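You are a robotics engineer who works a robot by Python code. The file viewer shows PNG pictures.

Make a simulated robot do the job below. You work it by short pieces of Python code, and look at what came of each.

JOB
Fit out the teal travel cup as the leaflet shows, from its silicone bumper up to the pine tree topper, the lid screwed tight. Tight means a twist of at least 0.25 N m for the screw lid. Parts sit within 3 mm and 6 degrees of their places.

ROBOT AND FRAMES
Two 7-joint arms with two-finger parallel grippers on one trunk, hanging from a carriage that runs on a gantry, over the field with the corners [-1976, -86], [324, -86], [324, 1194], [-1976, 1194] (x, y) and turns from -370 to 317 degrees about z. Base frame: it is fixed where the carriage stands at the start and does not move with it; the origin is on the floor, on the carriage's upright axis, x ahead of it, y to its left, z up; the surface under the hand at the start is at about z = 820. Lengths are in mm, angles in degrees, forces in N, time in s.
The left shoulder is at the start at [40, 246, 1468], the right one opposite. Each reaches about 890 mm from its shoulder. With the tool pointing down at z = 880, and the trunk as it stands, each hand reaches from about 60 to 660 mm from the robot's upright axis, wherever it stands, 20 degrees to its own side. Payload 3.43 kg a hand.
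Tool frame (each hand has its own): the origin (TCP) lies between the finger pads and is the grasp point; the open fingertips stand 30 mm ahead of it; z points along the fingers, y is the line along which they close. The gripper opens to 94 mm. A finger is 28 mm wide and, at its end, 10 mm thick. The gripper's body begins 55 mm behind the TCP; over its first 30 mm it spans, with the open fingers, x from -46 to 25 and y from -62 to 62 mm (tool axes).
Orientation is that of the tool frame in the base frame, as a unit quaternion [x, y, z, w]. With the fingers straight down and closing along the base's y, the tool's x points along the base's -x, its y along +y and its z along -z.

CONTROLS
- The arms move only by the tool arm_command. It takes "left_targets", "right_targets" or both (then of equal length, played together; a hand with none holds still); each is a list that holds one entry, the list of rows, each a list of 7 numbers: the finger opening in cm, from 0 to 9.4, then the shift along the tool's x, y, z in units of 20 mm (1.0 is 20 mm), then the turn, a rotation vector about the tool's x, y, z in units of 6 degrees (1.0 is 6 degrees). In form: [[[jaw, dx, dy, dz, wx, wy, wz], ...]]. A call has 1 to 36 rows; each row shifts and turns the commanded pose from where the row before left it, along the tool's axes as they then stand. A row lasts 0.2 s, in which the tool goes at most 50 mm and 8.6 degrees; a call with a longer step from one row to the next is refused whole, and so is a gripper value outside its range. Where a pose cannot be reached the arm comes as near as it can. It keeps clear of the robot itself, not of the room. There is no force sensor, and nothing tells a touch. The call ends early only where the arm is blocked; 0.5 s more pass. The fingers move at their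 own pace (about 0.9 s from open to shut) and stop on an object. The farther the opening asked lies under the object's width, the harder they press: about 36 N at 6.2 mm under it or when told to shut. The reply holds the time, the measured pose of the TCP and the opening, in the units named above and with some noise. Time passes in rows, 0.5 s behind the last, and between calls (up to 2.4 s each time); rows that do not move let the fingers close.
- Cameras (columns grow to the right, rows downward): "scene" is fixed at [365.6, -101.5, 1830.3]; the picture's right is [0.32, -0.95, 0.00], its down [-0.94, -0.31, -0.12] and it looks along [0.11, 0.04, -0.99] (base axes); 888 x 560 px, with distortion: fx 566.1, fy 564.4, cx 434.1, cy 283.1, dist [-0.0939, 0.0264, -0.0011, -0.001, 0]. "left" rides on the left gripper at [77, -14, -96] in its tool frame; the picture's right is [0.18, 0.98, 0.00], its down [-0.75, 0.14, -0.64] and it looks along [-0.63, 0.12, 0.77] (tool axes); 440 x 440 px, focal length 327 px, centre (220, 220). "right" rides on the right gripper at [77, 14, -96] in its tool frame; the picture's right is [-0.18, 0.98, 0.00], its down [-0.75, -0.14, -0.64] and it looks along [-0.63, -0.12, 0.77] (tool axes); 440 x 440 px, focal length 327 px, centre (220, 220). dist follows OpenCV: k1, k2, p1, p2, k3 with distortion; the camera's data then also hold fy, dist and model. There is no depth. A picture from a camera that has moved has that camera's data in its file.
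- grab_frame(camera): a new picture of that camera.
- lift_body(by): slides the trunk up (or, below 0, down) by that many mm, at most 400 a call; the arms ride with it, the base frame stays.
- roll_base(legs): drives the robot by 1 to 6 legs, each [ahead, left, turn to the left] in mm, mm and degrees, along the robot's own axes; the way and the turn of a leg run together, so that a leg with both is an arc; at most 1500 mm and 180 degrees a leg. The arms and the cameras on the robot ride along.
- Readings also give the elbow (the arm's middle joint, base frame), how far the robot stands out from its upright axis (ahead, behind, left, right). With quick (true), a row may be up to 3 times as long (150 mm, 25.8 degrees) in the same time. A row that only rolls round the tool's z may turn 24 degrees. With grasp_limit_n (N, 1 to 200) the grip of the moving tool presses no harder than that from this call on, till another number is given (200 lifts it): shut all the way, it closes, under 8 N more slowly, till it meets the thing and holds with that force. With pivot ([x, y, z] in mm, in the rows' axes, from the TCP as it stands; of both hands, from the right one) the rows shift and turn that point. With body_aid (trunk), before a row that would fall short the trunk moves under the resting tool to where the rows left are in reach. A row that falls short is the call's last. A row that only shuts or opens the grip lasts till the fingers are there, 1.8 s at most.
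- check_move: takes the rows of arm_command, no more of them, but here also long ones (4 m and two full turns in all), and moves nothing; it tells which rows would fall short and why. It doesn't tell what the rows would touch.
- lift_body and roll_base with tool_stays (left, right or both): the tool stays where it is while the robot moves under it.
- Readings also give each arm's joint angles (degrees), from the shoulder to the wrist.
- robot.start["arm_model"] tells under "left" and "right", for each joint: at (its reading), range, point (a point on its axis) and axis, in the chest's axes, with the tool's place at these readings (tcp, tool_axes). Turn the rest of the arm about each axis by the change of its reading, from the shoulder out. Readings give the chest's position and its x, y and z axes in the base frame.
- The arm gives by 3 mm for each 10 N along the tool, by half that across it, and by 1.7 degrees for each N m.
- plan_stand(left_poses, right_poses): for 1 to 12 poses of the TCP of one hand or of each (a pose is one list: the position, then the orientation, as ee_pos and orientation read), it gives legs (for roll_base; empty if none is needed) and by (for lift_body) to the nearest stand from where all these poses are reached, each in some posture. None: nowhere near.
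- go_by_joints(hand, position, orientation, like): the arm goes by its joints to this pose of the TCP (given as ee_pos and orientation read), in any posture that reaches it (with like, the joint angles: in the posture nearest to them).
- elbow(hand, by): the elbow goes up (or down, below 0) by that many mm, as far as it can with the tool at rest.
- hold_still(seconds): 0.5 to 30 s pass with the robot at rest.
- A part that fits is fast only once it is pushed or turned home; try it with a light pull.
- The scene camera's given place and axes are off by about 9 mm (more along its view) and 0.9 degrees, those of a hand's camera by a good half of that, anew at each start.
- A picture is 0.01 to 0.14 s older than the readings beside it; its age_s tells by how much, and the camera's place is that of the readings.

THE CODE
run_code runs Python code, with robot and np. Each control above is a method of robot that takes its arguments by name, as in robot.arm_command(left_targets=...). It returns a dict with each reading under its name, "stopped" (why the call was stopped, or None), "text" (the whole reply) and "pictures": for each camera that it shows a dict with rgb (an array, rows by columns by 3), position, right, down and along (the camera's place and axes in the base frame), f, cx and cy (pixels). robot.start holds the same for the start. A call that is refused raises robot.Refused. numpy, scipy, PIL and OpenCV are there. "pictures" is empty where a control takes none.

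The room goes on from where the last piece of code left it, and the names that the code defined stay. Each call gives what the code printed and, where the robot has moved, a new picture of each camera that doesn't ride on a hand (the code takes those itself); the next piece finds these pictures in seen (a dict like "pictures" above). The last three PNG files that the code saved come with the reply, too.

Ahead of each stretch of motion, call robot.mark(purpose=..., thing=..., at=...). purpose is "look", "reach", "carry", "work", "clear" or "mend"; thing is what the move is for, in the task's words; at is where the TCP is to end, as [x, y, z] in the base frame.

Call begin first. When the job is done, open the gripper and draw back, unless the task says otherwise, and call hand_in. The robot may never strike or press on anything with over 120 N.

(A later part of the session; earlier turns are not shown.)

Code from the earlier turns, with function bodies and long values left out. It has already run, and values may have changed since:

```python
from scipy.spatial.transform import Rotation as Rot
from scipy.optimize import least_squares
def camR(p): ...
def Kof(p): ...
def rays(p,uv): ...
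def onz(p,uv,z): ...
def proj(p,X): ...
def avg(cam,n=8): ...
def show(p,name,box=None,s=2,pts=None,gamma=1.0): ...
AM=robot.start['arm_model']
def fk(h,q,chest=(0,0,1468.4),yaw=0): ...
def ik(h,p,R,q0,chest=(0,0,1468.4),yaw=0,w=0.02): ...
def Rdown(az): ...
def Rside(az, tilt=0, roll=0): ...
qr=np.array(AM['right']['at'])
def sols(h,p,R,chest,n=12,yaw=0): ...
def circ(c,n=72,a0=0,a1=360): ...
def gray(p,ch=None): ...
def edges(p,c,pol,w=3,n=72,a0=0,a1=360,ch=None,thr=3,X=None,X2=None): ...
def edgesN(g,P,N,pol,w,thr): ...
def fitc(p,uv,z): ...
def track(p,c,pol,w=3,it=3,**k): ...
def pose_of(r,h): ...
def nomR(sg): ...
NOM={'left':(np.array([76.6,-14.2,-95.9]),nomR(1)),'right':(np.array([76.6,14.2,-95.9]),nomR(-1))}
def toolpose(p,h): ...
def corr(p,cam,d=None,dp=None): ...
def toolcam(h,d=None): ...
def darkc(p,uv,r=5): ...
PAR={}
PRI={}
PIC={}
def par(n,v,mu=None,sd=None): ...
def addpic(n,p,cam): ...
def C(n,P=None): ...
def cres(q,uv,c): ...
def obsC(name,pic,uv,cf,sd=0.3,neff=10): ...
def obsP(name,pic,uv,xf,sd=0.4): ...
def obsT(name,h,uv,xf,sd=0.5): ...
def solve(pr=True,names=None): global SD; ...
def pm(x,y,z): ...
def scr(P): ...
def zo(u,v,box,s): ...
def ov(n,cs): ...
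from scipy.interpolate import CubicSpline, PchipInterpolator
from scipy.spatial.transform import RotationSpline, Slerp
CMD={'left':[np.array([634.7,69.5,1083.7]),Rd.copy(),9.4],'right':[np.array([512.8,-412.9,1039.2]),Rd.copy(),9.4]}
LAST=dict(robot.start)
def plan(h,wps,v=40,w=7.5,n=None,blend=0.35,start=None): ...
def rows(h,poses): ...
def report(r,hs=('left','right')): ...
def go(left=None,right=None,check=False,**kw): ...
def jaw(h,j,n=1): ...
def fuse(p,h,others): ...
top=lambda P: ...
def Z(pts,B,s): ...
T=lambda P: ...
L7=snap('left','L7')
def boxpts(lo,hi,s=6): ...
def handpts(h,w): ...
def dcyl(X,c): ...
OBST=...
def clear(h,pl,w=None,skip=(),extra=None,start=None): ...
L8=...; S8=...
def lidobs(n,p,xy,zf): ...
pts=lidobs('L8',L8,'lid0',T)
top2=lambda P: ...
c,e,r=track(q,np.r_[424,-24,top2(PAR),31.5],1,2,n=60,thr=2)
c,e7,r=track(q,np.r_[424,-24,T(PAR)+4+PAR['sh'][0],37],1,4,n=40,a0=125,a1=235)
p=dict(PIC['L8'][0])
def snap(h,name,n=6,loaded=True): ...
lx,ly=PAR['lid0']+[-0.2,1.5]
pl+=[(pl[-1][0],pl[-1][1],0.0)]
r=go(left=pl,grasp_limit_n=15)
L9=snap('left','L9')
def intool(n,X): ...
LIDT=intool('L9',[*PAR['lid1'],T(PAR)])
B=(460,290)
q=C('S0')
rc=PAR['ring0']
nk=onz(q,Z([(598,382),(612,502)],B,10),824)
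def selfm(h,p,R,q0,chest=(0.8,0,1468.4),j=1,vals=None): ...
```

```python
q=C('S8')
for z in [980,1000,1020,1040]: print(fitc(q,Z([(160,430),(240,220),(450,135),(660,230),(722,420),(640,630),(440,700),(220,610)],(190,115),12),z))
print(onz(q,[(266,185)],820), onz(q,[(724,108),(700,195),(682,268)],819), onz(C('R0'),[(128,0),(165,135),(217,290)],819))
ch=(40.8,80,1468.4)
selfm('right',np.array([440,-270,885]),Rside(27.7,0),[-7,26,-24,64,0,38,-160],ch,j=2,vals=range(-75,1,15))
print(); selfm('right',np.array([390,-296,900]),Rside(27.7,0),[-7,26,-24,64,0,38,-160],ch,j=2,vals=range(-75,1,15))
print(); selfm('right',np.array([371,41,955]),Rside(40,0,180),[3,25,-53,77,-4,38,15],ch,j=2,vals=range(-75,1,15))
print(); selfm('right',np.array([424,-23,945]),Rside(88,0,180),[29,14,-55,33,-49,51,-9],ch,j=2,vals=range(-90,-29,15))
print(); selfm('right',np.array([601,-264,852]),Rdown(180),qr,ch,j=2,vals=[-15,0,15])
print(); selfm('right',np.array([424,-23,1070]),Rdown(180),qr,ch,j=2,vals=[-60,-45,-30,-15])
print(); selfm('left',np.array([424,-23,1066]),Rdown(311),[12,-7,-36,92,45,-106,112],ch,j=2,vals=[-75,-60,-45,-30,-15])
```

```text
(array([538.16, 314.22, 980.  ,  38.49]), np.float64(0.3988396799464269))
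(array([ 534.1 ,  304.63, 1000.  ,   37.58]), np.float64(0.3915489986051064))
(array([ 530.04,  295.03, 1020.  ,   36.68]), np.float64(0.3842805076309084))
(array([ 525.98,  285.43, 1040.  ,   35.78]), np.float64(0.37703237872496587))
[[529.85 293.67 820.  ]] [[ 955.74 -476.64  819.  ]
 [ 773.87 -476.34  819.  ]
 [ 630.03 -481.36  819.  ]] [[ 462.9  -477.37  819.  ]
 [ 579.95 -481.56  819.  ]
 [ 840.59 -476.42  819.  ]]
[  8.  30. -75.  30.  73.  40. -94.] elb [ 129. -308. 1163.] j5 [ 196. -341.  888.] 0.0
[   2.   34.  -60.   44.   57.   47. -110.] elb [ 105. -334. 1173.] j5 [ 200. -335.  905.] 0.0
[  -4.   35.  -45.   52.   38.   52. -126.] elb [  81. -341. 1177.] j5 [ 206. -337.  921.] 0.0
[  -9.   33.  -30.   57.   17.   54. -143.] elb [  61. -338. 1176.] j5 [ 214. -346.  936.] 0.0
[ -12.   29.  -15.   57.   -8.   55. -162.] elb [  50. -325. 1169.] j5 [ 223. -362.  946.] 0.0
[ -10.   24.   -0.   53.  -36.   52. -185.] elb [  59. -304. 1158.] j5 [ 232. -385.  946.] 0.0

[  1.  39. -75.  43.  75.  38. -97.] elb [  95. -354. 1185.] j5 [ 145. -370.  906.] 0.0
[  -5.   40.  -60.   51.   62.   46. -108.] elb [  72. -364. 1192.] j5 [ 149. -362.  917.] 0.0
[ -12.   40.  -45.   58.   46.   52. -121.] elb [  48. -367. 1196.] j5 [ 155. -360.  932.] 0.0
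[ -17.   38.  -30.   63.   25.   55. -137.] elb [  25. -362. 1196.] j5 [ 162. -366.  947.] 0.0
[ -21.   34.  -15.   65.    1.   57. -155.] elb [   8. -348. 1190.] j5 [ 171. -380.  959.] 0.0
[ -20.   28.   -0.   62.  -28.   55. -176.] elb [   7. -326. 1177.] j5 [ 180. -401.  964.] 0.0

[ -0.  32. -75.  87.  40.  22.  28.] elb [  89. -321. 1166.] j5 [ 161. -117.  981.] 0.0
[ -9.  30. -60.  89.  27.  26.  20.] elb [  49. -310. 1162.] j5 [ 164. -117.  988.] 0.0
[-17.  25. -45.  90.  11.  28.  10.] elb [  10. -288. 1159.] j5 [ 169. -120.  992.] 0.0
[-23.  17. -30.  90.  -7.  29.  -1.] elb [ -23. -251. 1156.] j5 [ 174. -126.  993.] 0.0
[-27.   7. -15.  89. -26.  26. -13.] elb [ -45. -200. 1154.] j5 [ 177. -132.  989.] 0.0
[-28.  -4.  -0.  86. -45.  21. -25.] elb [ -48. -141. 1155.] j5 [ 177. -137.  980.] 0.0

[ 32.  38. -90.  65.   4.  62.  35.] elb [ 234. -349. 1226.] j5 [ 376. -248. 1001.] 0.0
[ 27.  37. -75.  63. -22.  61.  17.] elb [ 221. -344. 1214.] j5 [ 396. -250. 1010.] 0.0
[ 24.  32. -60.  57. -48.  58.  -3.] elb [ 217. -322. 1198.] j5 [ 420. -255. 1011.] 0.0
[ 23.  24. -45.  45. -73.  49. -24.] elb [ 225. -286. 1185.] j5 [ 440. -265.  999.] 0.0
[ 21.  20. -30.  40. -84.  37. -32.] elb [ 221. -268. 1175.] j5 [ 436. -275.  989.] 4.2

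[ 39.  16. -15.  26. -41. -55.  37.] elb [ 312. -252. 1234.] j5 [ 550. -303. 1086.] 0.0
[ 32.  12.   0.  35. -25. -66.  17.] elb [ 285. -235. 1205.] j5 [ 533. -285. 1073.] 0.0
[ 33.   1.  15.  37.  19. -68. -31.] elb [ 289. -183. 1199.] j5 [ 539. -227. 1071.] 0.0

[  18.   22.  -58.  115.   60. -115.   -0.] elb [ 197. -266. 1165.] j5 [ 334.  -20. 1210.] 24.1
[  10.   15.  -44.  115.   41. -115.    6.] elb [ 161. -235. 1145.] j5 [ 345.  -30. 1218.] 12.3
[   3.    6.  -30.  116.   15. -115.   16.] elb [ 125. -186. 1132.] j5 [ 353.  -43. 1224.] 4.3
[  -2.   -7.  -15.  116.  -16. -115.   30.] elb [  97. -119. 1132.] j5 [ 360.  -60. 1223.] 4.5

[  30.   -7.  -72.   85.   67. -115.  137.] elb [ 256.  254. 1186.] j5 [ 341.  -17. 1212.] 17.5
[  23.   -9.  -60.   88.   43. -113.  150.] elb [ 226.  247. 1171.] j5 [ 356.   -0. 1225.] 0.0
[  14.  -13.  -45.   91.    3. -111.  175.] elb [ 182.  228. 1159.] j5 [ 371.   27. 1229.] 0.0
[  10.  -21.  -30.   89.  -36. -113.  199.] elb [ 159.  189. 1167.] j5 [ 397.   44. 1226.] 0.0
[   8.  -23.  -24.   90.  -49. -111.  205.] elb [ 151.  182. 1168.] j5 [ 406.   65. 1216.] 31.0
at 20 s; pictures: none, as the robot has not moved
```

```python
def Rlean(az,t): # tool leaning toward azimuth az by t from straight down, camera behind/below
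    return Rside(az,90-t,180)
def best(h,p,R,ch,q0):
    rg=np.array(AM[h]['range'],float); mid=rg.mean(1); half=(rg[:,1]-rg[:,0])/2
    def f(x):
        P,Rq=fk(h,x,ch); return np.r_[P[-1]-p,200*Rot.from_matrix(Rq@R.T).as_rotvec(),0.5*((x-mid)/half)**4]
    s=least_squares(f,np.clip(q0,rg[:,0]+1,rg[:,1]-1),bounds=(rg[:,0],rg[:,1])); P=fk(h,s.x,ch)[0]
    return s.x.round(0),P[3].round(0),round(np.linalg.norm(s.fun[:6]),1)
for ch in [(0,70,1468.4),(-25,70,1468.4),(-50,70,1468.4)]:
    print(ch)
    for t in [0,8,15]:
        print(' pick',t,*best('right',np.array([601,-264,852]),Rlean(-8,t),ch,qr),' place',*best('right',np.array([424,-23,1066]),Rlean(20,t),ch,qr))
    print(' hold',*best('right',np.array([424,-23,945]),Rside(88,0,180),ch,[27,37,-75,63,-22,61,17]))
    print(' handle',*best('right',np.array([440,-270,885]),Rside(27.7,0),ch,[-4,35,-45,52,38,52,-126]))
    print(' lid',*best('left',np.array([424,-23,1066]),Rdown(311),ch,[12,-7,-36,92,45,-106,112]))
```

```text
(0, 70, 1468.4)
 pick 0 [ 47.   7.   6.  10.   0. -57.  -1.] [ 308. -218. 1263.] 5.9  place [   8.    1.  -27.  107.   12. -115.   -5.] [ 117. -171. 1137.] 0.0
 pick 8 [ 36.  10.  -2.  30. -15. -57.  18.] [ 262. -232. 1217.] 0.0  place [   5.    4.  -29.  112.   16. -107.   -6.] [  97. -185. 1133.] 0.0
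 pick 15 [ 34.  18. -22.  36. -30. -45.  47.] [ 247. -267. 1214.] 0.0  place [   2.    7.  -31.  115.   22. -100.  -10.] [  80. -199. 1131.] 0.0
 hold [ 31.  29. -71.  52. -35.  63.   8.] [ 210. -316. 1209.] 0.0
 handle [   6.   32.  -57.   42.   49.   48. -114.] [  86. -332. 1169.] 0.0
 lid [  26.  -11.  -55.   82.   45. -112.  143.] [ 200.  227. 1181.] 0.0
(-25, 70, 1468.4)
 pick 0 [ 48.   6.   6.  10.   0. -55.  -1.] [ 286. -217. 1267.] 21.9  place [  12.    0.  -26.  103.   13. -114.   -7.] [ 112. -164. 1142.] 0.0
 pick 8 [ 47.   6.   6.  10.   0. -49.  -1.] [ 283. -216. 1262.] 6.0  place [   8.    3.  -28.  108.   18. -107.   -9.] [  92. -177. 1137.] 0.0
 pick 15 [ 37.   8.  -2.  26. -10. -49.  13.] [ 244. -225. 1221.] 0.0  place [   5.    4.  -29.  111.   24. -100.  -14.] [  74. -187. 1134.] 0.0
 hold [ 35.  26. -75.  45. -32.  68.  12.] [ 205. -298. 1214.] 0.0
 handle [   9.   29.  -57.   36.   47.   50. -114.] [  81. -318. 1166.] 0.0
 lid [  28.  -13.  -52.   77.   46. -110.  139.] [ 184.  214. 1191.] 0.0
(-50, 70, 1468.4)
 pick 0 [ 49.   6.   5.  10.   0. -53.  -0.] [ 264. -216. 1270.] 38.1  place [  15.   -1.  -25.   98.   15. -113.   -9.] [ 107. -157. 1149.] 0.0
 pick 8 [ 48.   6.   6.  10.   0. -47.  -0.] [ 260. -215. 1266.] 22.6  place [  12.    1.  -27.  103.   20. -106.  -12.] [  87. -168. 1142.] 0.0
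 pick 15 [ 47.   6.   6.  10.   0. -41.  -0.] [ 257. -215. 1261.] 10.0  place [  9.   2. -28. 106.  27. -99. -18.] [  69. -176. 1137.] 0.0
 hold [ 39.  23. -82.  39. -19.  72.  24.] [ 195. -282. 1219.] 0.0
 handle [  12.   26.  -54.   31.   42.   53. -116.] [  76. -304. 1165.] 0.0
 lid [  30.  -16.  -48.   71.   46. -108.  136.] [ 169.  201. 1203.] 0.0
at 20 s; pictures: none, as the robot has not moved
```

```python
robot.mark(purpose='carry',thing='screw lid',at=[405,190,1010])
r=go(left=plan('left',[((lx,ly,900),),((lx,ly-3,1010),)],v=40))
c0=np.array(r['chest position']); a0=np.array(r['chest axes']).T
def rebase(r):
    global c0,a0
    c1=np.array(r['chest position']); a1=np.array(r['chest axes']).T
    yaw=np.arctan2(a1[1,0],a1[0,0])-np.arctan2(a0[1,0],a0[0,0]); D=Rot.from_euler('z',yaw).as_matrix()
    for h in CMD:
        CMD[h][0]=c1+D@(CMD[h][0]-c0); CMD[h][1]=D@CMD[h][1]
    c0,a0=c1,a1; report(r); print(r['chest axes'],r['robot x, y, heading'],r['stands out'])
robot.mark(purpose='reach',thing='handle',at=[440,-270,885])
r=robot.roll_base(legs=[[0,70,0]]); rebase(r)
R1=snap('right','R1'); L10=snap('left','L10'); S10=avg('scene',6); addpic('S10',S10,'scene')
show(R1,'a.png',None,2.5); show(L10,'b.png',None,2)
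```

```text
left p [ 404.4  117.9 1009. ] err [-0.86 -3.21 -1.  ] rot err [-0.15 -0.06 -0.18] w 76.9 q [8.9, 11.3, -39.6, 103.5, 48.6, -109.4, 122.7] elb [114.4, 295.2, 1138.0]
t 21.2 stopped None chest [0.8, 0.1, 1468.3]
left p [ 406.   188.2 1010. ] err [ 2.24 -1.82  1.2 ] rot err [ 0.15  0.06 -0.08] w 76.9 q [9.3, 11.5, -40.0, 103.3, 48.4, -109.7, 123.2] elb [117.4, 365.0, 1138.9]
right p [ 512.4 -344.3 1039.5] err [ 2.   -0.13  1.5 ] rot err [ 0.    0.   -0.02] w 94.0 q [20.8, 15.1, 0.0, 81.3, 48.7, -108.9, -52.6] elb [185.2, -263.3, 1173.5]
t 22.7 stopped None chest [-0.9, 69.7, 1467.1]
[[1.0, -0.0017, 0.0], [0.0017, 1.0, 0.0], [0.0, 0.0, 1.0]] [-1.2, 69.6, -0.2] [567.0, 94.0, 365.0, 475.0]
R1 tcp [ 513.01 -344.61 1039.67] minus cmd [ 2.62 -0.44  1.67]
L10 tcp [ 406.17  188.62 1010.1 ] minus cmd [ 2.41 -1.4   1.3 ]
at 23 s; pictures: scene, a.png, b.png
```

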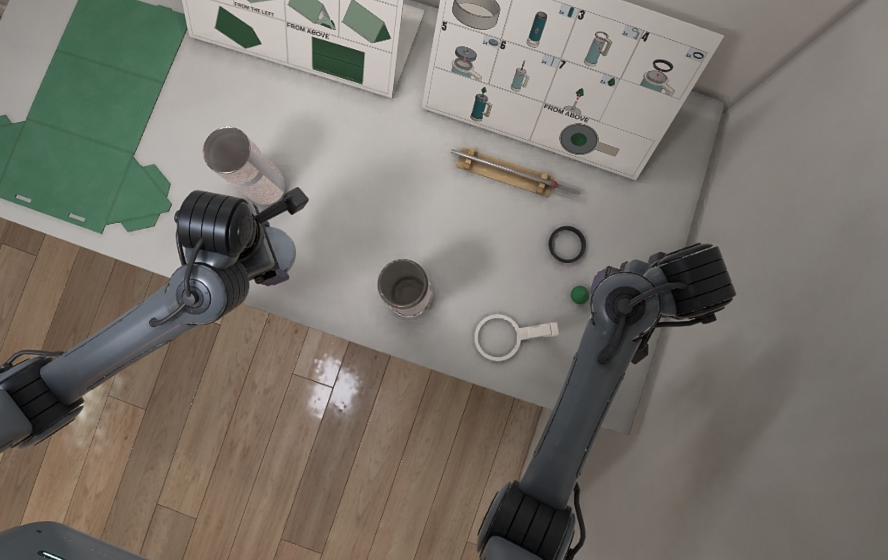

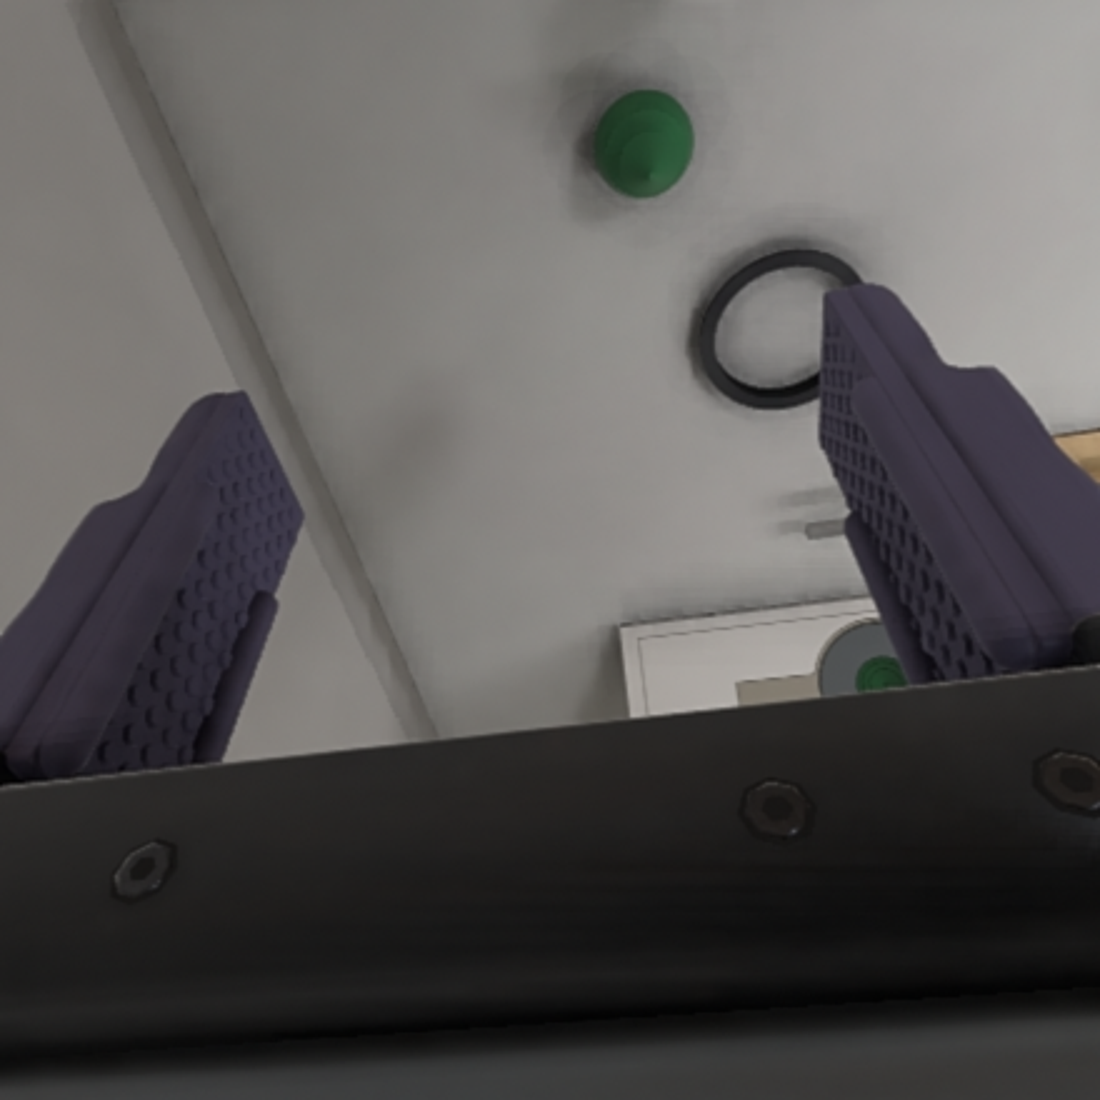

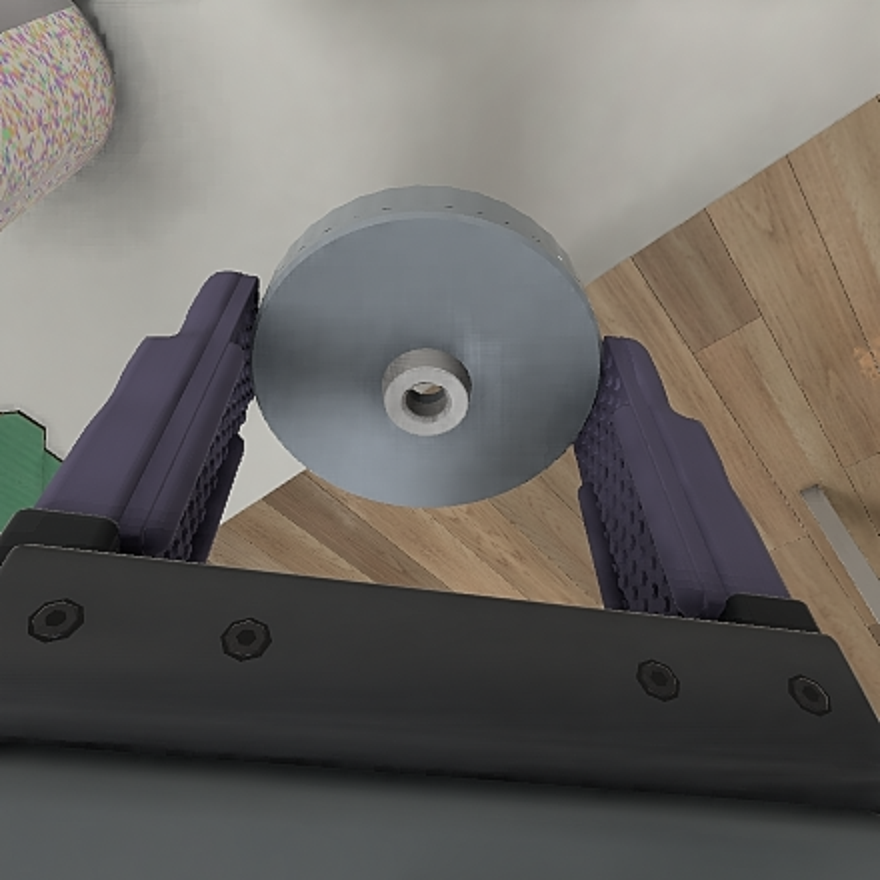

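```python
CMD['right'][0]=np.array([512.8,-344.3,1039.5]); CMD['left'][0]=np.array([406.1,189.5,1010.]); CH=(0,70,1468.4)
# add R1 to the fit
q=C('R1'); c,e1,r=track(q,np.r_[PAR['tree0'],T(PAR)+PAR['tree'][0],16.7],-1,3,n=40,ch=(-1,2,-1)); print(c,r)
obsC('R1t','R1',e1,lambda P:[*P['tree0'],T(P)+P['tree'][0],P['tree'][1]],0.5)
obsP('R1C','R1',zo(638,639,(0,0),2.5),lambda P:P['Cc'],0.5)
c,e2,r=track(q,np.r_[PAR['gas0'],T(PAR)+8,28.1],-1,2,n=24,a0=150,a1=250); print(c,r)
c,e3,r=track(q,np.r_[PAR['gas0'],T(PAR)+8,33.5],1,2,n=24,a0=-100,a1=-10); print(c,r)
obsC('R1gi','R1',e2,lambda P:[*P['gas0'],T(P)+P['gas'][0],P['gas'][1]],0.5)
obsC('R1go','R1',e3,lambda P:[*P['gas0'],T(P)+P['gas'][0],P['gas'][2]],0.5)
solve(names=['right','table','gas0','gas','tree0','tree','ring0','dp_R1'])
show(R1,'a.png',(220,20,360,180),8,[e1,e2,e3],gamma=0.6)
HAZ=-62.2; hu=np.array([np.cos(np.radians(HAZ)),np.sin(np.radians(HAZ)),0]); ht=np.array([-hu[1],hu[0],0])
def dbox(X,o,ax,lo,hi):
    L=(X-o)@ax; d=np.maximum(np.array(lo)-L,L-np.array(hi)); return np.where((d>0).any(1),np.linalg.norm(np.maximum(d,0),axis=1),d.max(1))
HA=np.c_[hu,ht,[0,0,1]]; HO=np.r_[PAR['ring0'],819.3]
OBST['handle']=lambda X:np.minimum.reduce([dbox(X,HO,HA,(76,-11,15),(90,11,108)),dbox(X,HO,HA,(38,-11,92),(90,11,108)),dbox(X,HO,HA,(38,-11,0),(90,11,30)),dcyl(X,(*HO[:2],42,819,825))])
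OBST['tumbler']=lambda X:dcyl(X,(530,294,39,820,1022)); OBST['wall']=lambda X:X[:,1]+490
def armsim(h,pl,q0,ch=CH,every=2):
    q=np.array(q0,float)
    for i,(p,R,j) in enumerate(pl):
        if i%every and i<len(pl)-1: continue
        q,el,e=best(h,p,R,ch,q); P=fk(h,q,ch)[0]; print(i,p.round(0),R[:,2].round(2),q,'elb',el,'wr',P[5].round(0),e)
bar=HO+83*hu; pre=bar-62*ht; pre[2]=900
Rg=Rside(HAZ+90,0); sl=Slerp([0,1],Rot.from_matrix([CMD['right'][1],Rg]))
pl=plan('right',[((440,-312,1025),sl(.5).as_matrix(),7),((385,-300,960),sl(.88).as_matrix(),6),(pre,Rg,6)],v=35,w=8.2)
clear('right',pl,w=94); armsim('right',pl,qr); go(right=pl,check=True);
```

```text
[ 520.41 -312.61  831.08   16.75] 0.08359303219649483
[ 601.45 -264.42  827.16   27.97] 0.010223537502126234
[ 600.48 -263.57  827.16   34.99] 0.08513738268158022
right [ 2.73  1.17  5.41 -0.4  -0.03 -0.42] +- [0.28 0.59 0.79 0.15 0.11 0.07]
table [819.17] +- [1.07]
gas0 [ 601.66 -264.27] +- [0.62 0.44]
gas [ 7.87 28.15 33.61] +- [0.74 0.16 0.18]
tree0 [ 520.17 -312.46] +- [0.55 0.41]
tree [11.9  16.82 44.92] +- [1.05 0.1  1.68]
ring0 [ 401.3  -197.03] +- [0.47 0.47]
dp_R1 [-0.1   0.12  0.09  0.02  0.    0.01] +- [0.31 0.3  0.34 0.05 0.04 0.05]
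{'L0ci': 4.2, 'L0co': 3.2, 'S0ci': 9.8, 'R0gi': 11.3, 'R0gb': 3.7, 'S0go2': 3.5, 'S0gi1': 5.9, 'R0t': 3.8, 'L2co': 4.7, 'L2sh': 14.5, 'S1ci': 4.3, 'S1bot': 5.5, 'S1A': 10.9, 'L1B': 3.8, 'S0bo': 4.2, 'S0bi': 6.1, 'L4g': 7.4, 'L4h': 10.1, 'L4l': 5.5, 'L4lb': 4.6, 'S0ri': 4.3, 'S0ro': 6.7, 'L4ro': 5.2, 'L4ri': 4.9, 'L4bb': 10.5, 'L4bo': 13.1, 'L4f': 5.0, 'L8g': 8.9, 'L7l': 4.8, 'S8ci': 9.4, 'L9g': 4.3, 'L9l': 3.4, 'R1go': 4.7}
{('fing', 'handle'): (21.1, 21), ('body', 'table'): (34.0, 21), ('body', 'wall'): (23.4, 8), ('wrist', 'table'): (34.1, 21), ('wrist', 'wall'): (-46.4, 14)}
0 [ 510. -343. 1039.] [-0.01  0.03 -1.  ] [  19.    7.   17.   85.    8. -107.  -24.] elb [ 178. -227. 1162.] wr [ 512. -348. 1226.] 0.0
2 [ 496. -337. 1036.] [-0.03  0.22 -0.97] [  22.    2.   27.   84.    9. -112.  -21.] elb [ 190. -205. 1164.] wr [ 504. -377. 1224.] 0.0
4 [ 482. -331. 1033.] [-0.01  0.41 -0.91] [  25.   -3.   41.   83.    0. -115.  -11.] elb [ 206. -176. 1171.] wr [ 484. -407. 1205.] 3.4
6 [ 468. -325. 1031.] [ 0.04  0.57 -0.82] [  28.   -8.   53.   83.   -0. -115.   -7.] elb [ 215. -154. 1178.] wr [ 458. -424. 1178.] 17.8
8 [ 454. -318. 1028.] [ 0.12  0.7  -0.71] [  31.  -12.   64.   84.    0. -115.   -2.] elb [ 227. -134. 1187.] wr [ 428. -432. 1152.] 30.2
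10 [ 440. -312. 1024.] [ 0.23  0.79 -0.57] [  36.  -15.   77.   85.    0. -115.    3.] elb [ 241. -119. 1200.] wr [ 396. -438. 1127.] 39.5
12 [ 426. -309. 1008.] [ 0.36  0.82 -0.43] [  40.  -15.   90.   84.    0. -115.    7.] elb [ 255. -117. 1212.] wr [ 357. -445. 1090.] 41.9
14 [ 412. -306.  992.] [ 0.5   0.81 -0.3 ] [  44.  -14.  103.   82.    0. -115.   11.] elb [ 268. -124. 1222.] wr [ 324. -438. 1050.] 42.0
16 [ 398. -303.  975.] [ 0.64  0.75 -0.18] [  47.  -11.  116.   80.    0. -115.   16.] elb [ 279. -137. 1229.] wr [ 284. -430. 1012.] 40.4
18 [ 386. -300.  954.] [ 0.76  0.64 -0.08] [  49.   -7.  129.   76.    0. -115.   20.] elb [ 282. -158. 1230.] wr [ 254. -409.  970.] 33.8
20 [ 385. -299.  908.] [ 0.87  0.49 -0.01] [  45.    0.  141.   64.    0. -115.   25.] elb [ 262. -196. 1211.] wr [ 223. -392.  909.] 4.9
21 [ 385. -299.  900.] [ 0.88  0.47 -0.  ] [  43.   -0.  137.   62.   13. -115.   15.] elb [ 253. -197. 1204.] wr [ 218. -391.  902.] 0.0
22 right hand would fall short: row 2, 3, 4, 5, 6, 7, 8, 9, 10, 11, 12, 13, 14, 15, 16, 17, 18, 19 (row 2: the arm would meet the robot's body; short by 8.0 mm and 8.0 degrees; another posture of the arm reaches the last pose; with body_aid the robot looks for a place from which the rows are in reach)
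at 23 s; pictures: scene, a.png
```

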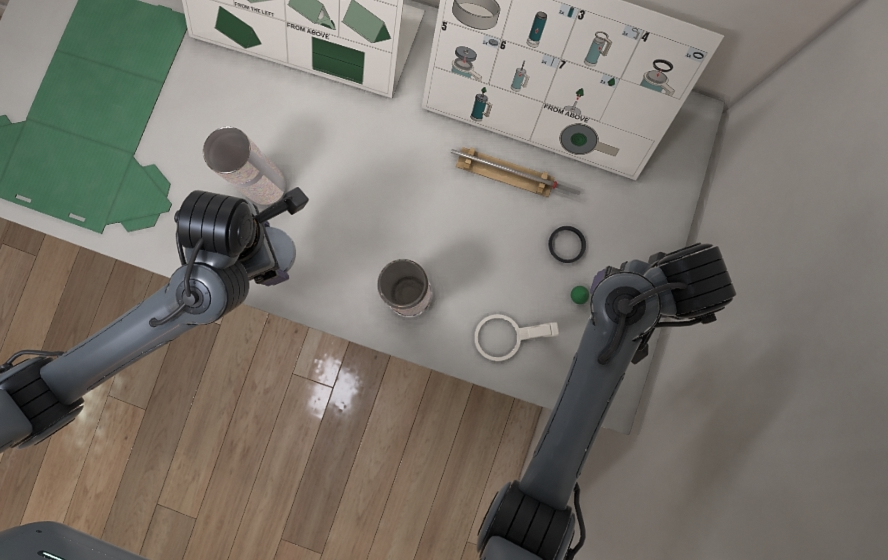

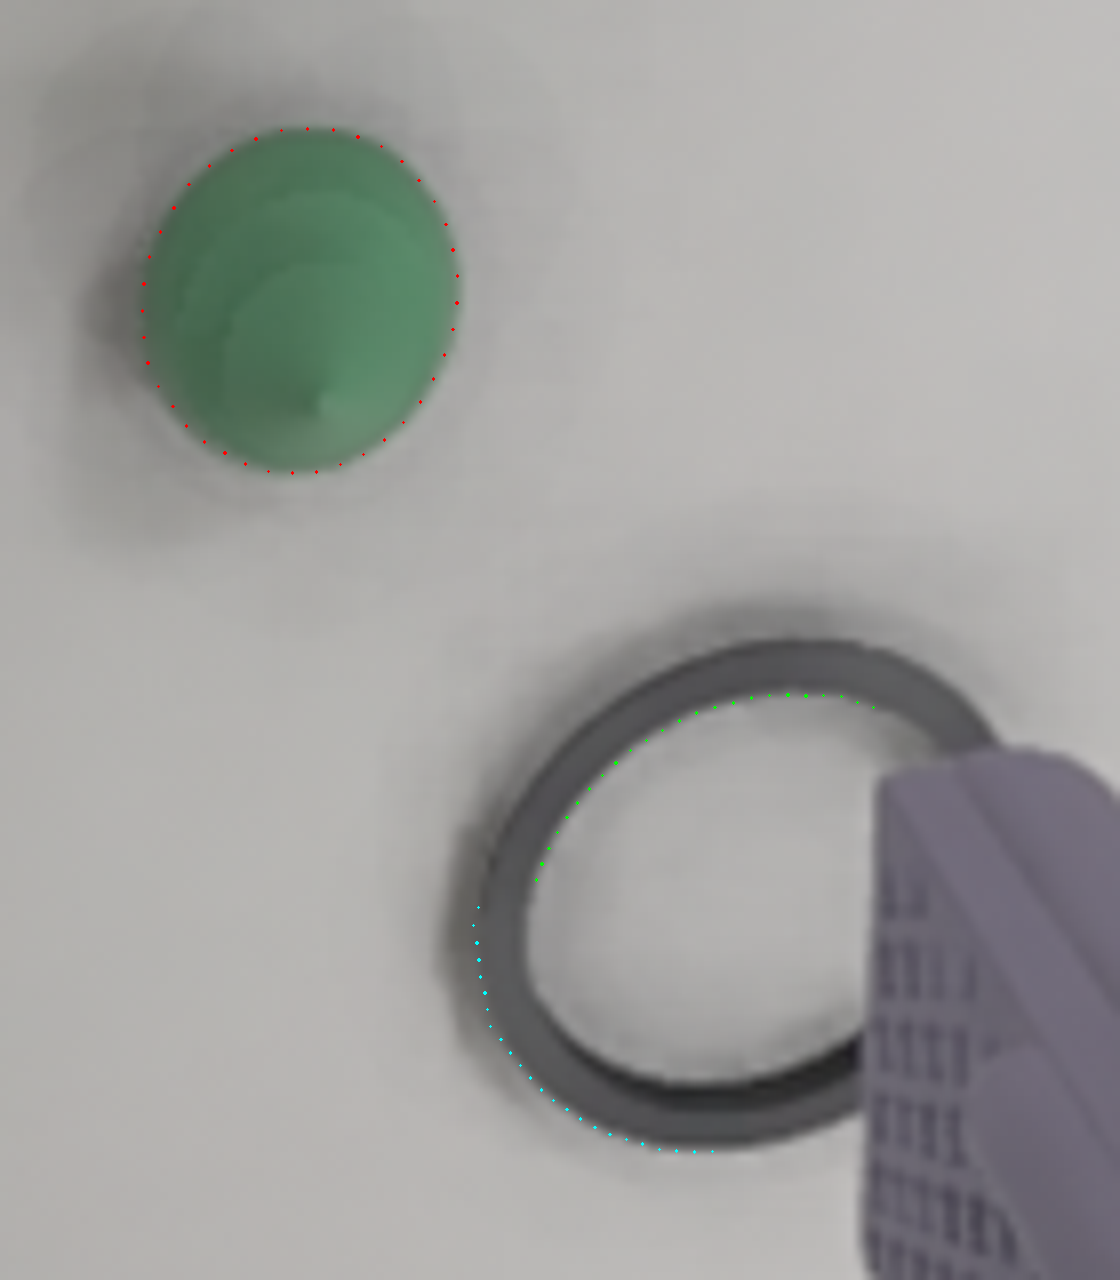

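```python
qg,el,e=best('right',pre,Rg,CH,[-4,38,-50,55,50,50,-118]); print(qg,el,e)
def jpath(h,q0,q1,n,ch=CH,j=6):
    out=[]
    for u in np.linspace(0,1,n+1)[1:]:
        P,R=fk(h,np.array(q0)*(1-u)+np.array(q1)*u,ch); out.append((P[-1],R,j))
        print(round(u,2),P[-1].round(0),R[:,2].round(2),'elb',P[3].round(0),'j5',P[4].round(0),'wr',P[5].round(0))
    return out
pj=jpath('right',qr,qg,12); clear('right',pj,w=94)
```

```text
[  -4.   39.  -53.   53.   50.   48. -116.] [  40. -371. 1189.] 0.0
0.08 [ 518. -378. 1015.] [ 0.05 -0.23 -0.97] elb [ 174. -274. 1171.] j5 [ 458. -279. 1175.] wr [ 508. -334. 1199.]
0.17 [ 524. -409.  997.] [ 0.13 -0.43 -0.89] elb [ 162. -283. 1169.] j5 [ 445. -275. 1145.] wr [ 500. -327. 1167.]
0.25 [ 531. -434.  987.] [ 0.23 -0.59 -0.77] elb [ 150. -291. 1168.] j5 [ 429. -274. 1115.] wr [ 488. -322. 1134.]
0.33 [ 537. -451.  981.] [ 0.35 -0.7  -0.63] elb [ 138. -300. 1167.] j5 [ 409. -274. 1085.] wr [ 471. -319. 1100.]
0.42 [ 543. -458.  978.] [ 0.49 -0.74 -0.47] elb [ 125. -309. 1167.] j5 [ 385. -277. 1056.] wr [ 451. -318. 1067.]
0.5 [ 547. -454.  974.] [ 0.63 -0.71 -0.32] elb [ 113. -318. 1168.] j5 [ 358. -282. 1028.] wr [ 426. -320. 1035.]
0.58 [ 545. -440.  969.] [ 0.77 -0.61 -0.19] elb [ 100. -327. 1169.] j5 [ 328. -290. 1003.] wr [ 398. -324. 1005.]
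0.67 [ 535. -417.  960.] [ 0.89 -0.45 -0.09] elb [  88. -335. 1172.] j5 [ 295. -300.  980.] wr [ 367. -332.  977.]
0.75 [ 516. -389.  947.] [ 0.97 -0.25 -0.02] elb [  75. -344. 1175.] j5 [ 260. -313.  960.] wr [ 332. -341.  952.]
0.83 [ 485. -357.  932.] [ 1.   -0.02  0.01] elb [  63. -353. 1178.] j5 [ 223. -328.  944.] wr [ 295. -354.  930.]
0.92 [ 442. -326.  914.] [0.97 0.23 0.01] elb [  51. -361. 1183.] j5 [ 185. -345.  932.] wr [ 256. -369.  912.]
1.0 [ 385. -299.  898.] [ 0.89  0.46 -0.01] elb [  39. -370. 1189.] j5 [ 146. -364.  925.] wr [ 216. -386.  899.]
{('fing', 'wall'): (-13.4, 3), ('fing', 'handle'): (-7.9, 10), ('body', 'table'): (31.9, 11), ('body', 'handle'): (2.9, 9), ('cam', 'wall'): (18.2, 5), ('wrist', 'table'): (33.0, 11), ('wrist', 'handle'): (24.2, 8)}
at 23 s; pictures: none, as the robot has not moved
```

```python
wp=[]
for u,P_ in [(.2,(495,-325,1022)),(.4,(465,-310,1005)),(.6,(425,-300,985)),(.8,(390,-297,950)),(1,pre)]:
    wp.append((P_,Rside((HAZ+90)*u**1.5,90*(1-u)**1.25,180+180*u),6))
pl=plan('right',wp,v=35,w=8.3)
clear('right',pl,w=80); armsim('right',pl,qr); go(right=pl,check=True);
```

```text
{('fing', 'handle'): (5.3, 15), ('body', 'table'): (34.0, 24), ('wrist', 'table'): (34.1, 24)}
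0 [ 512. -343. 1038.] [ 0.02  0.01 -1.  ] [  18.    7.   16.   87.    9. -105.  -24.] elb [ 172. -227. 1159.] wr [ 508. -342. 1230.] 0.0
2 [ 504. -335. 1031.] [ 0.18  0.04 -0.98] [ 14.   3.  17.  92.  29. -98. -30.] elb [ 151. -205. 1148.] wr [ 470. -343. 1215.] 0.0
4 [ 497. -327. 1024.] [ 0.33  0.03 -0.94] [ 13.  -5.  21.  97.  44. -89. -36.] elb [ 143. -159. 1145.] wr [ 436. -331. 1208.] 0.0
6 [ 486. -321. 1017.] [ 0.46  0.06 -0.88] [  9.  -4.  41.  98. -63. -76.  65.] elb [ 114. -175. 1136.] wr [ 399. -331. 1184.] 0.0
8 [ 473. -314. 1010.] [ 0.59  0.09 -0.8 ] [ -9.  25.  15. 103. -51. -46. 107.] elb [  21. -328. 1164.] wr [ 361. -332. 1162.] 0.0
10 [ 459. -309. 1002.] [ 0.7   0.11 -0.71] [-15.  17.  20. 105. -43. -38. 106.] elb [ -16. -283. 1150.] wr [ 328. -331. 1136.] 0.0
12 [ 442. -304.  993.] [ 0.78  0.17 -0.6 ] [-20.  13.  24. 104. -41. -26. 112.] elb [ -43. -262. 1150.] wr [ 290. -342. 1105.] 0.0
14 [ 425. -300.  984.] [ 0.85  0.21 -0.48] [-23.   9.  26. 102. -41. -14. 120.] elb [ -61. -242. 1150.] wr [ 261. -339. 1075.] 0.0
16 [ 410. -299.  970.] [ 0.89  0.28 -0.37] [-22.   7.  30.  95. -46.  -3. 128.] elb [ -61. -231. 1148.] wr [ 243. -353. 1040.] 0.0
18 [ 395. -297.  955.] [ 0.91  0.33 -0.25] [-21.   6.  33.  87. -52.   9. 136.] elb [ -54. -227. 1146.] wr [ 221. -360. 1003.] 0.0
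20 [ 389. -298.  936.] [ 0.91  0.39 -0.16] [-17.   8.  33.  75. -58.  18. 143.] elb [ -34. -243. 1143.] wr [ 218. -366.  963.] 0.0
22 [ 387. -299.  914.] [ 0.89  0.44 -0.07] [-12.  14.  29.  59. -63.  30. 150.] elb [  -1. -275. 1146.] wr [ 217. -381.  925.] 0.0
24 [ 385. -299.  900.] [ 0.88  0.47 -0.  ] [ -6.  20.  20.  45. -66.  42. 153.] elb [  34. -302. 1152.] wr [ 224. -387.  902.] 0.0
25 right hand would fall short: row 7 (row 7: the arm would meet the robot's body; short by 8.0 mm and 8.0 degrees; another posture of the arm reaches the last pose; with body_aid the robot looks for a place from which the rows are in reach)
at 23 s; pictures: scene
```

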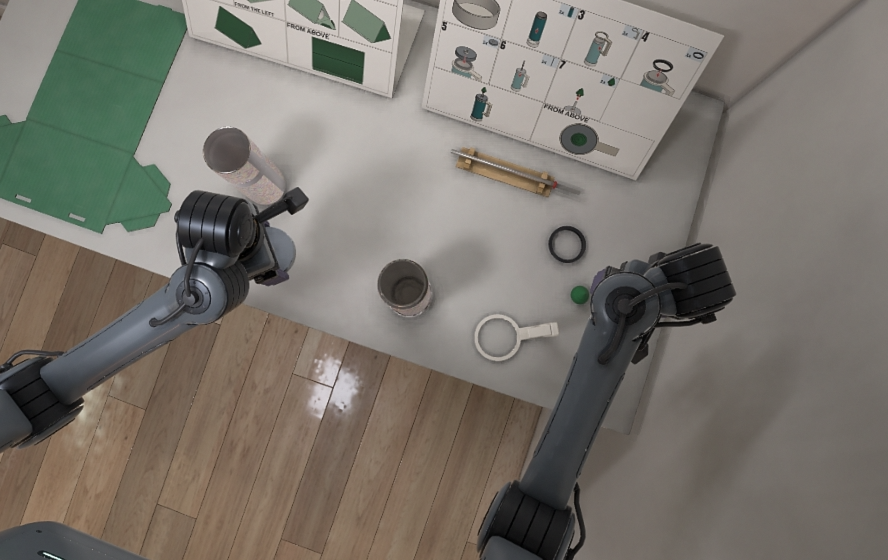

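```python
def fromq(h,qs,pend,Rend,j=6,ch=CH,m=24):
    qs=np.array(qs,float); t=np.arange(len(qs)); f=PchipInterpolator(t,qs); W=[]
    P0,R0_=fk(h,qs[0],ch); P1,R1_=fk(h,qs[-1],ch)
    d0=CMD[h][0]-P0[-1]; d1=np.array(pend)-P1[-1]; r0=Rot.from_matrix(CMD[h][1]@R0_.T).as_rotvec(); r1=Rot.from_matrix(Rend@R1_.T).as_rotvec()
    for u in np.linspace(0,1,m+1)[1:]:
        P,R=fk(h,f(u*t[-1]),ch); W.append((P[-1]+d0*(1-u)+d1*u,Rot.from_rotvec(r0*(1-u)+r1*u).as_matrix()@R,j))
    return W
qa,_,e=best('right',np.array([475,-320,1025.]),Rside(8,72,205),CH,[10,8,15,95,-35,-88,50]); print(qa,e)
for qs in ([qr,[14,10,12,92,-25,-98,40],[-5,16,20,103,-46,-52,100],[-24,9,28,98,-46,-5,128],[-6,20,20,45,-66,42,153]],):
    W=fromq('right',qs,pre,Rg); pl=plan('right',W,v=35,w=8.2)
    for p,R,j in pl[::2]: print(p.round(0),R[:,2].round(2),R[:,0].round(2))
    clear('right',pl,w=80); go(right=pl,check=True)
```

```text
[  9.  -4.  19. 100.  46. -93. -48.] 0.0
[ 517. -339. 1043.] [-0.02 -0.02 -1.  ] [-1.    0.04  0.02]
[ 524. -326. 1046.] [ 0.02 -0.16 -0.99] [-0.97  0.25 -0.06]
[ 521. -327. 1042.] [ 0.13 -0.21 -0.97] [-0.86  0.46 -0.22]
[ 519. -335. 1040.] [ 0.28 -0.21 -0.94] [-0.7   0.62 -0.35]
[ 516. -336. 1038.] [ 0.45 -0.15 -0.88] [-0.53  0.75 -0.4 ]
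[ 506. -328. 1033.] [ 0.6  -0.03 -0.8 ] [-0.39  0.86 -0.33]
[ 485. -319. 1014.] [ 0.68  0.08 -0.73] [-0.28  0.95 -0.15]
[ 445. -308.  983.] [ 0.73  0.19 -0.66] [-0.17  0.98  0.09]
[ 407. -298.  964.] [ 0.79  0.26 -0.55] [-0.09  0.94  0.32]
[ 399. -290.  969.] [ 0.86  0.32 -0.38] [-0.08  0.84  0.53]
[ 396. -282.  955.] [ 0.88  0.4  -0.25] [-0.1   0.67  0.74]
[ 388. -280.  926.] [ 0.88  0.46 -0.15] [-0.08  0.44  0.89]
[ 384. -287.  905.] [ 0.88  0.48 -0.06] [-0.03  0.18  0.98]
[ 385. -299.  900.] [ 0.88  0.47 -0.  ] [0. 0. 1.]
{('fing', 'handle'): (6.9, 15), ('body', 'table'): (32.4, 24), ('wrist', 'table'): (34.1, 26)}
27 right hand would fall short: row 1, 2, 3, 11, 16, 17, 18, 19, 20, 21, 22, 23, 24, 25, 26, 27 (row 1: the arm would meet the robot's body; short by 6.0 mm and 2.0 degrees; another posture of the arm reaches the last pose; with body_aid the robot looks for a place from which the rows are in reach)
at 23 s; pictures: scene
```

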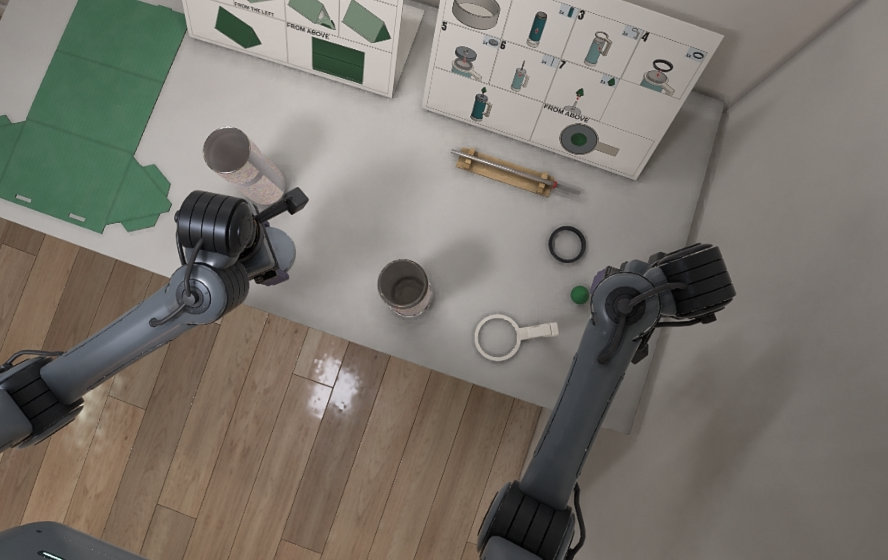

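```python
def fam(a0,pw,rw,ya=0,zz=0):
    wp=[]; P0=CMD['right'][0]
    Ps=np.array([P0,(492,-330+ya,1022+zz),(455,-318+ya,1005+zz),(412,-306,988),(384,-300,950),pre])
    f=PchipInterpolator(np.linspace(0,1,6),Ps)
    for u in np.linspace(0,1,11)[1:]:
        az=a0+(HAZ+90-a0)*u**1.3
        wp.append((f(u),Rside(az,90*(1-u)**pw,(180+a0)+(180-a0)*u**rw),6))
    return plan('right',wp,v=35,w=8.2)
res={}
for a0 in [0,-20,-35,-50]:
    for pw,rw in [(1.25,1),(1.6,1.3),(2,1.6)]:
        pl=fam(a0,pw,rw); t=robot.check_move(right_targets=[rows('right',pl)])['text']; res[(a0,pw,rw)]=t; print(a0,pw,rw,len(pl),t[:150])
```

```text
0 1.25 1 25 every row is in reach
0 1.6 1.3 26 right hand would fall short: row 5 (row 5: the arm would meet the robot's body; short by 6.0 mm and 5.0 degrees; another posture of the arm reaches th
0 2 1.6 28 every row is in reach
-20 1.25 1 27 right hand would fall short: row 7 (row 7: the arm would meet the robot's body; short by 5.0 mm and 5.0 degrees; another posture of the arm reaches th
-20 1.6 1.3 28 right hand would fall short: row 5 (row 5: the arm would meet the robot's body; short by 4.0 mm and 3.0 degrees; another posture of the arm reaches th
-20 2 1.6 30 right hand would fall short: row 5 (row 5: the arm would meet the robot's body; short by 7.0 mm and 6.0 degrees; another posture of the arm reaches th
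-35 1.25 1 28 right hand would fall short: row 8 (row 8: the arm would meet the robot's body; short by 7.0 mm and 8.0 degrees; another posture of the arm reaches th
-35 1.6 1.3 29 every row is in reach
-35 2 1.6 31 every row is in reach
-50 1.25 1 29 right hand would fall short: row 9 (row 9: the arm would meet the robot's body; short by 6.0 mm and 6.0 degrees; another posture of the arm reaches th
-50 1.6 1.3 31 right hand would fall short: row 9 (row 9: the arm would meet the robot's body; short by 8.0 mm and 7.0 degrees; another posture of the arm reaches th
-50 2 1.6 33 every row is in reach
at 23 s; pictures: scene
```

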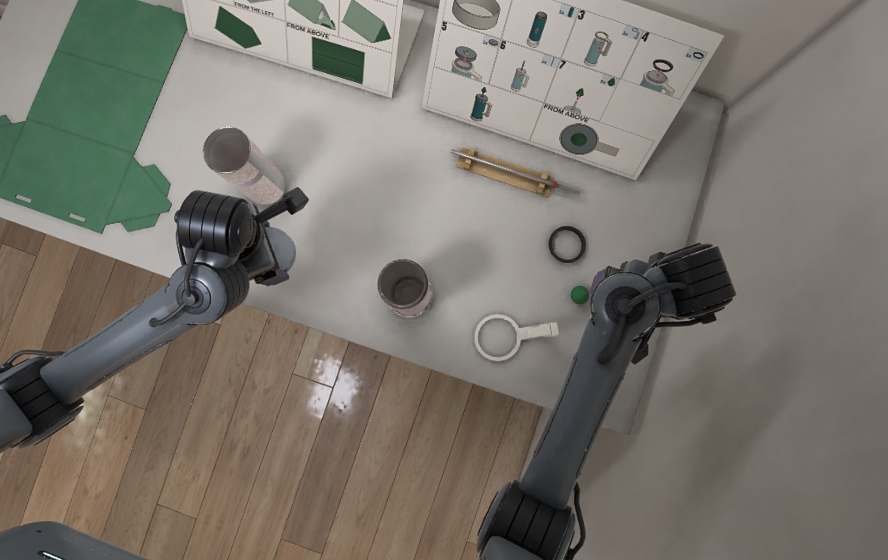

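```python
pl=fam(0,1.25,1); clear('right',pl,w=70)
for i,(p,R,j) in enumerate(pl): print(i,p.round(0),R[:,2].round(2))
```

```text
{('fing', 'handle'): (19.4, 21), ('body', 'table'): (34.0, 24), ('wrist', 'table'): (34.1, 24)}
0 [ 512. -343. 1038.] [ 0.03  0.   -1.  ]
1 [ 508. -340. 1035.] [ 0.1   0.01 -0.99]
2 [ 504. -337. 1031.] [ 0.18  0.01 -0.98]
3 [ 500. -334. 1028.] [ 0.26  0.02 -0.97]
4 [ 495. -332. 1024.] [ 0.33  0.02 -0.94]
5 [ 489. -329. 1020.] [ 0.4   0.03 -0.91]
6 [ 481. -326. 1017.] [ 0.47  0.05 -0.88]
7 [ 474. -324. 1013.] [ 0.54  0.06 -0.84]
8 [ 466. -321. 1009.] [ 0.6   0.08 -0.8 ]
9 [ 457. -319. 1006.] [ 0.65  0.1  -0.75]
10 [ 448. -316. 1002.] [ 0.7   0.12 -0.7 ]
11 [ 438. -313.  999.] [ 0.75  0.15 -0.65]
12 [ 429. -310.  996.] [ 0.79  0.17 -0.59]
13 [ 420. -308.  992.] [ 0.82  0.2  -0.53]
14 [ 411. -306.  987.] [ 0.85  0.22 -0.48]
15 [ 404. -304.  980.] [ 0.87  0.25 -0.42]
16 [ 396. -303.  973.] [ 0.89  0.28 -0.36]
17 [ 391. -301.  965.] [ 0.9   0.31 -0.3 ]
18 [ 387. -301.  956.] [ 0.91  0.33 -0.25]
19 [ 384. -300.  946.] [ 0.91  0.36 -0.19]
20 [ 384. -300.  936.] [ 0.91  0.39 -0.14]
21 [ 384. -300.  926.] [ 0.91  0.41 -0.09]
22 [ 385. -299.  915.] [ 0.9   0.44 -0.05]
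23 [ 385. -299.  904.] [ 0.89  0.46 -0.01]
24 [ 385. -299.  900.] [0.88 0.47 0.  ]
at 23 s; pictures: none, as the robot has not moved
```

```python
robot.mark(purpose='reach',thing='handle',at=[440,-270,885])
PLH=pl
r=go(right=PLH[:15]); print(r['stands out'])
R2=snap('right','R2'); show(R2,'a.png',None,2.5)
```

```text
right p [ 410.6 -303.7  987.7] err [-0.83  2.25  0.86] rot err [0.04 0.18 0.16] w 59.7 q [-8.4, -10.5, 53.0, 99.5, -66.8, -26.6, 105.1] elb [10.4, -139.0, 1133.6]
t 28.3 stopped None chest [-0.5, 69.8, 1468.6]
[493.0, 94.0, 365.0, 482.0]
R2 tcp [ 411.3  -304.27  987.22] minus cmd [-0.13  1.68  0.38]
at 28 s; pictures: scene, a.png
```

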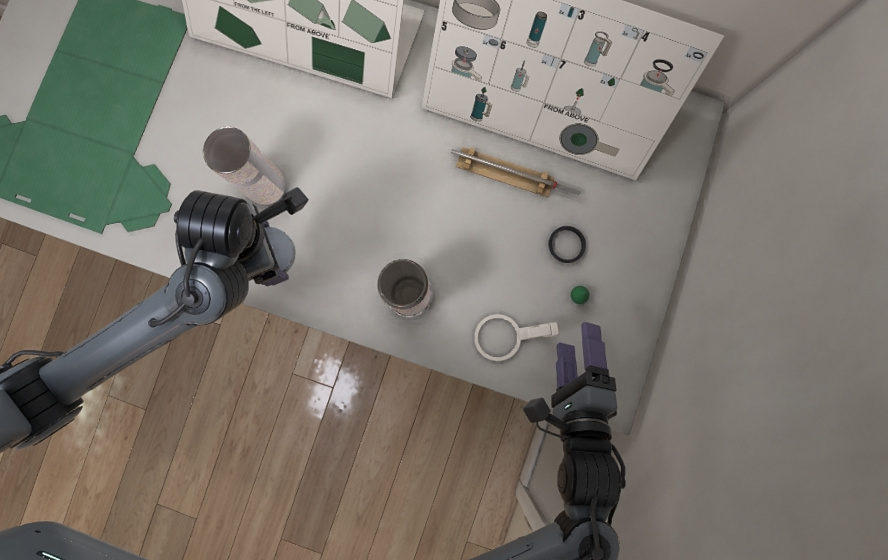

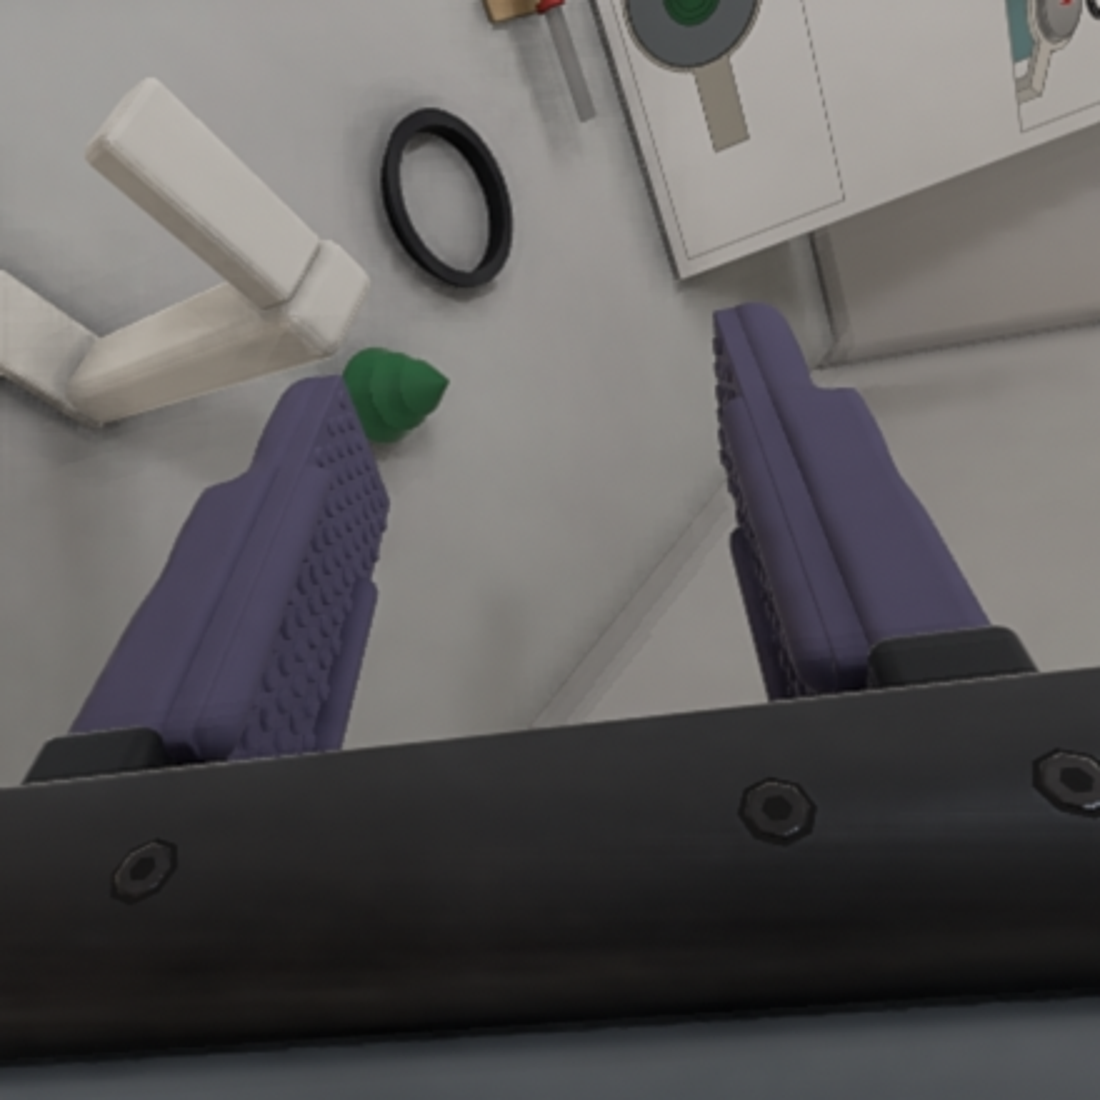

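```python
show(R2,'a.png',(0,20,160,180),8,gamma=0.9)
show(R2,'b.png',(140,30,220,130),12,gamma=0.5)
show(R2,'c.png',(125,130,195,190),14,gamma=0.7)
```

```text
at 28 s; pictures: a.png, b.png, c.png
```

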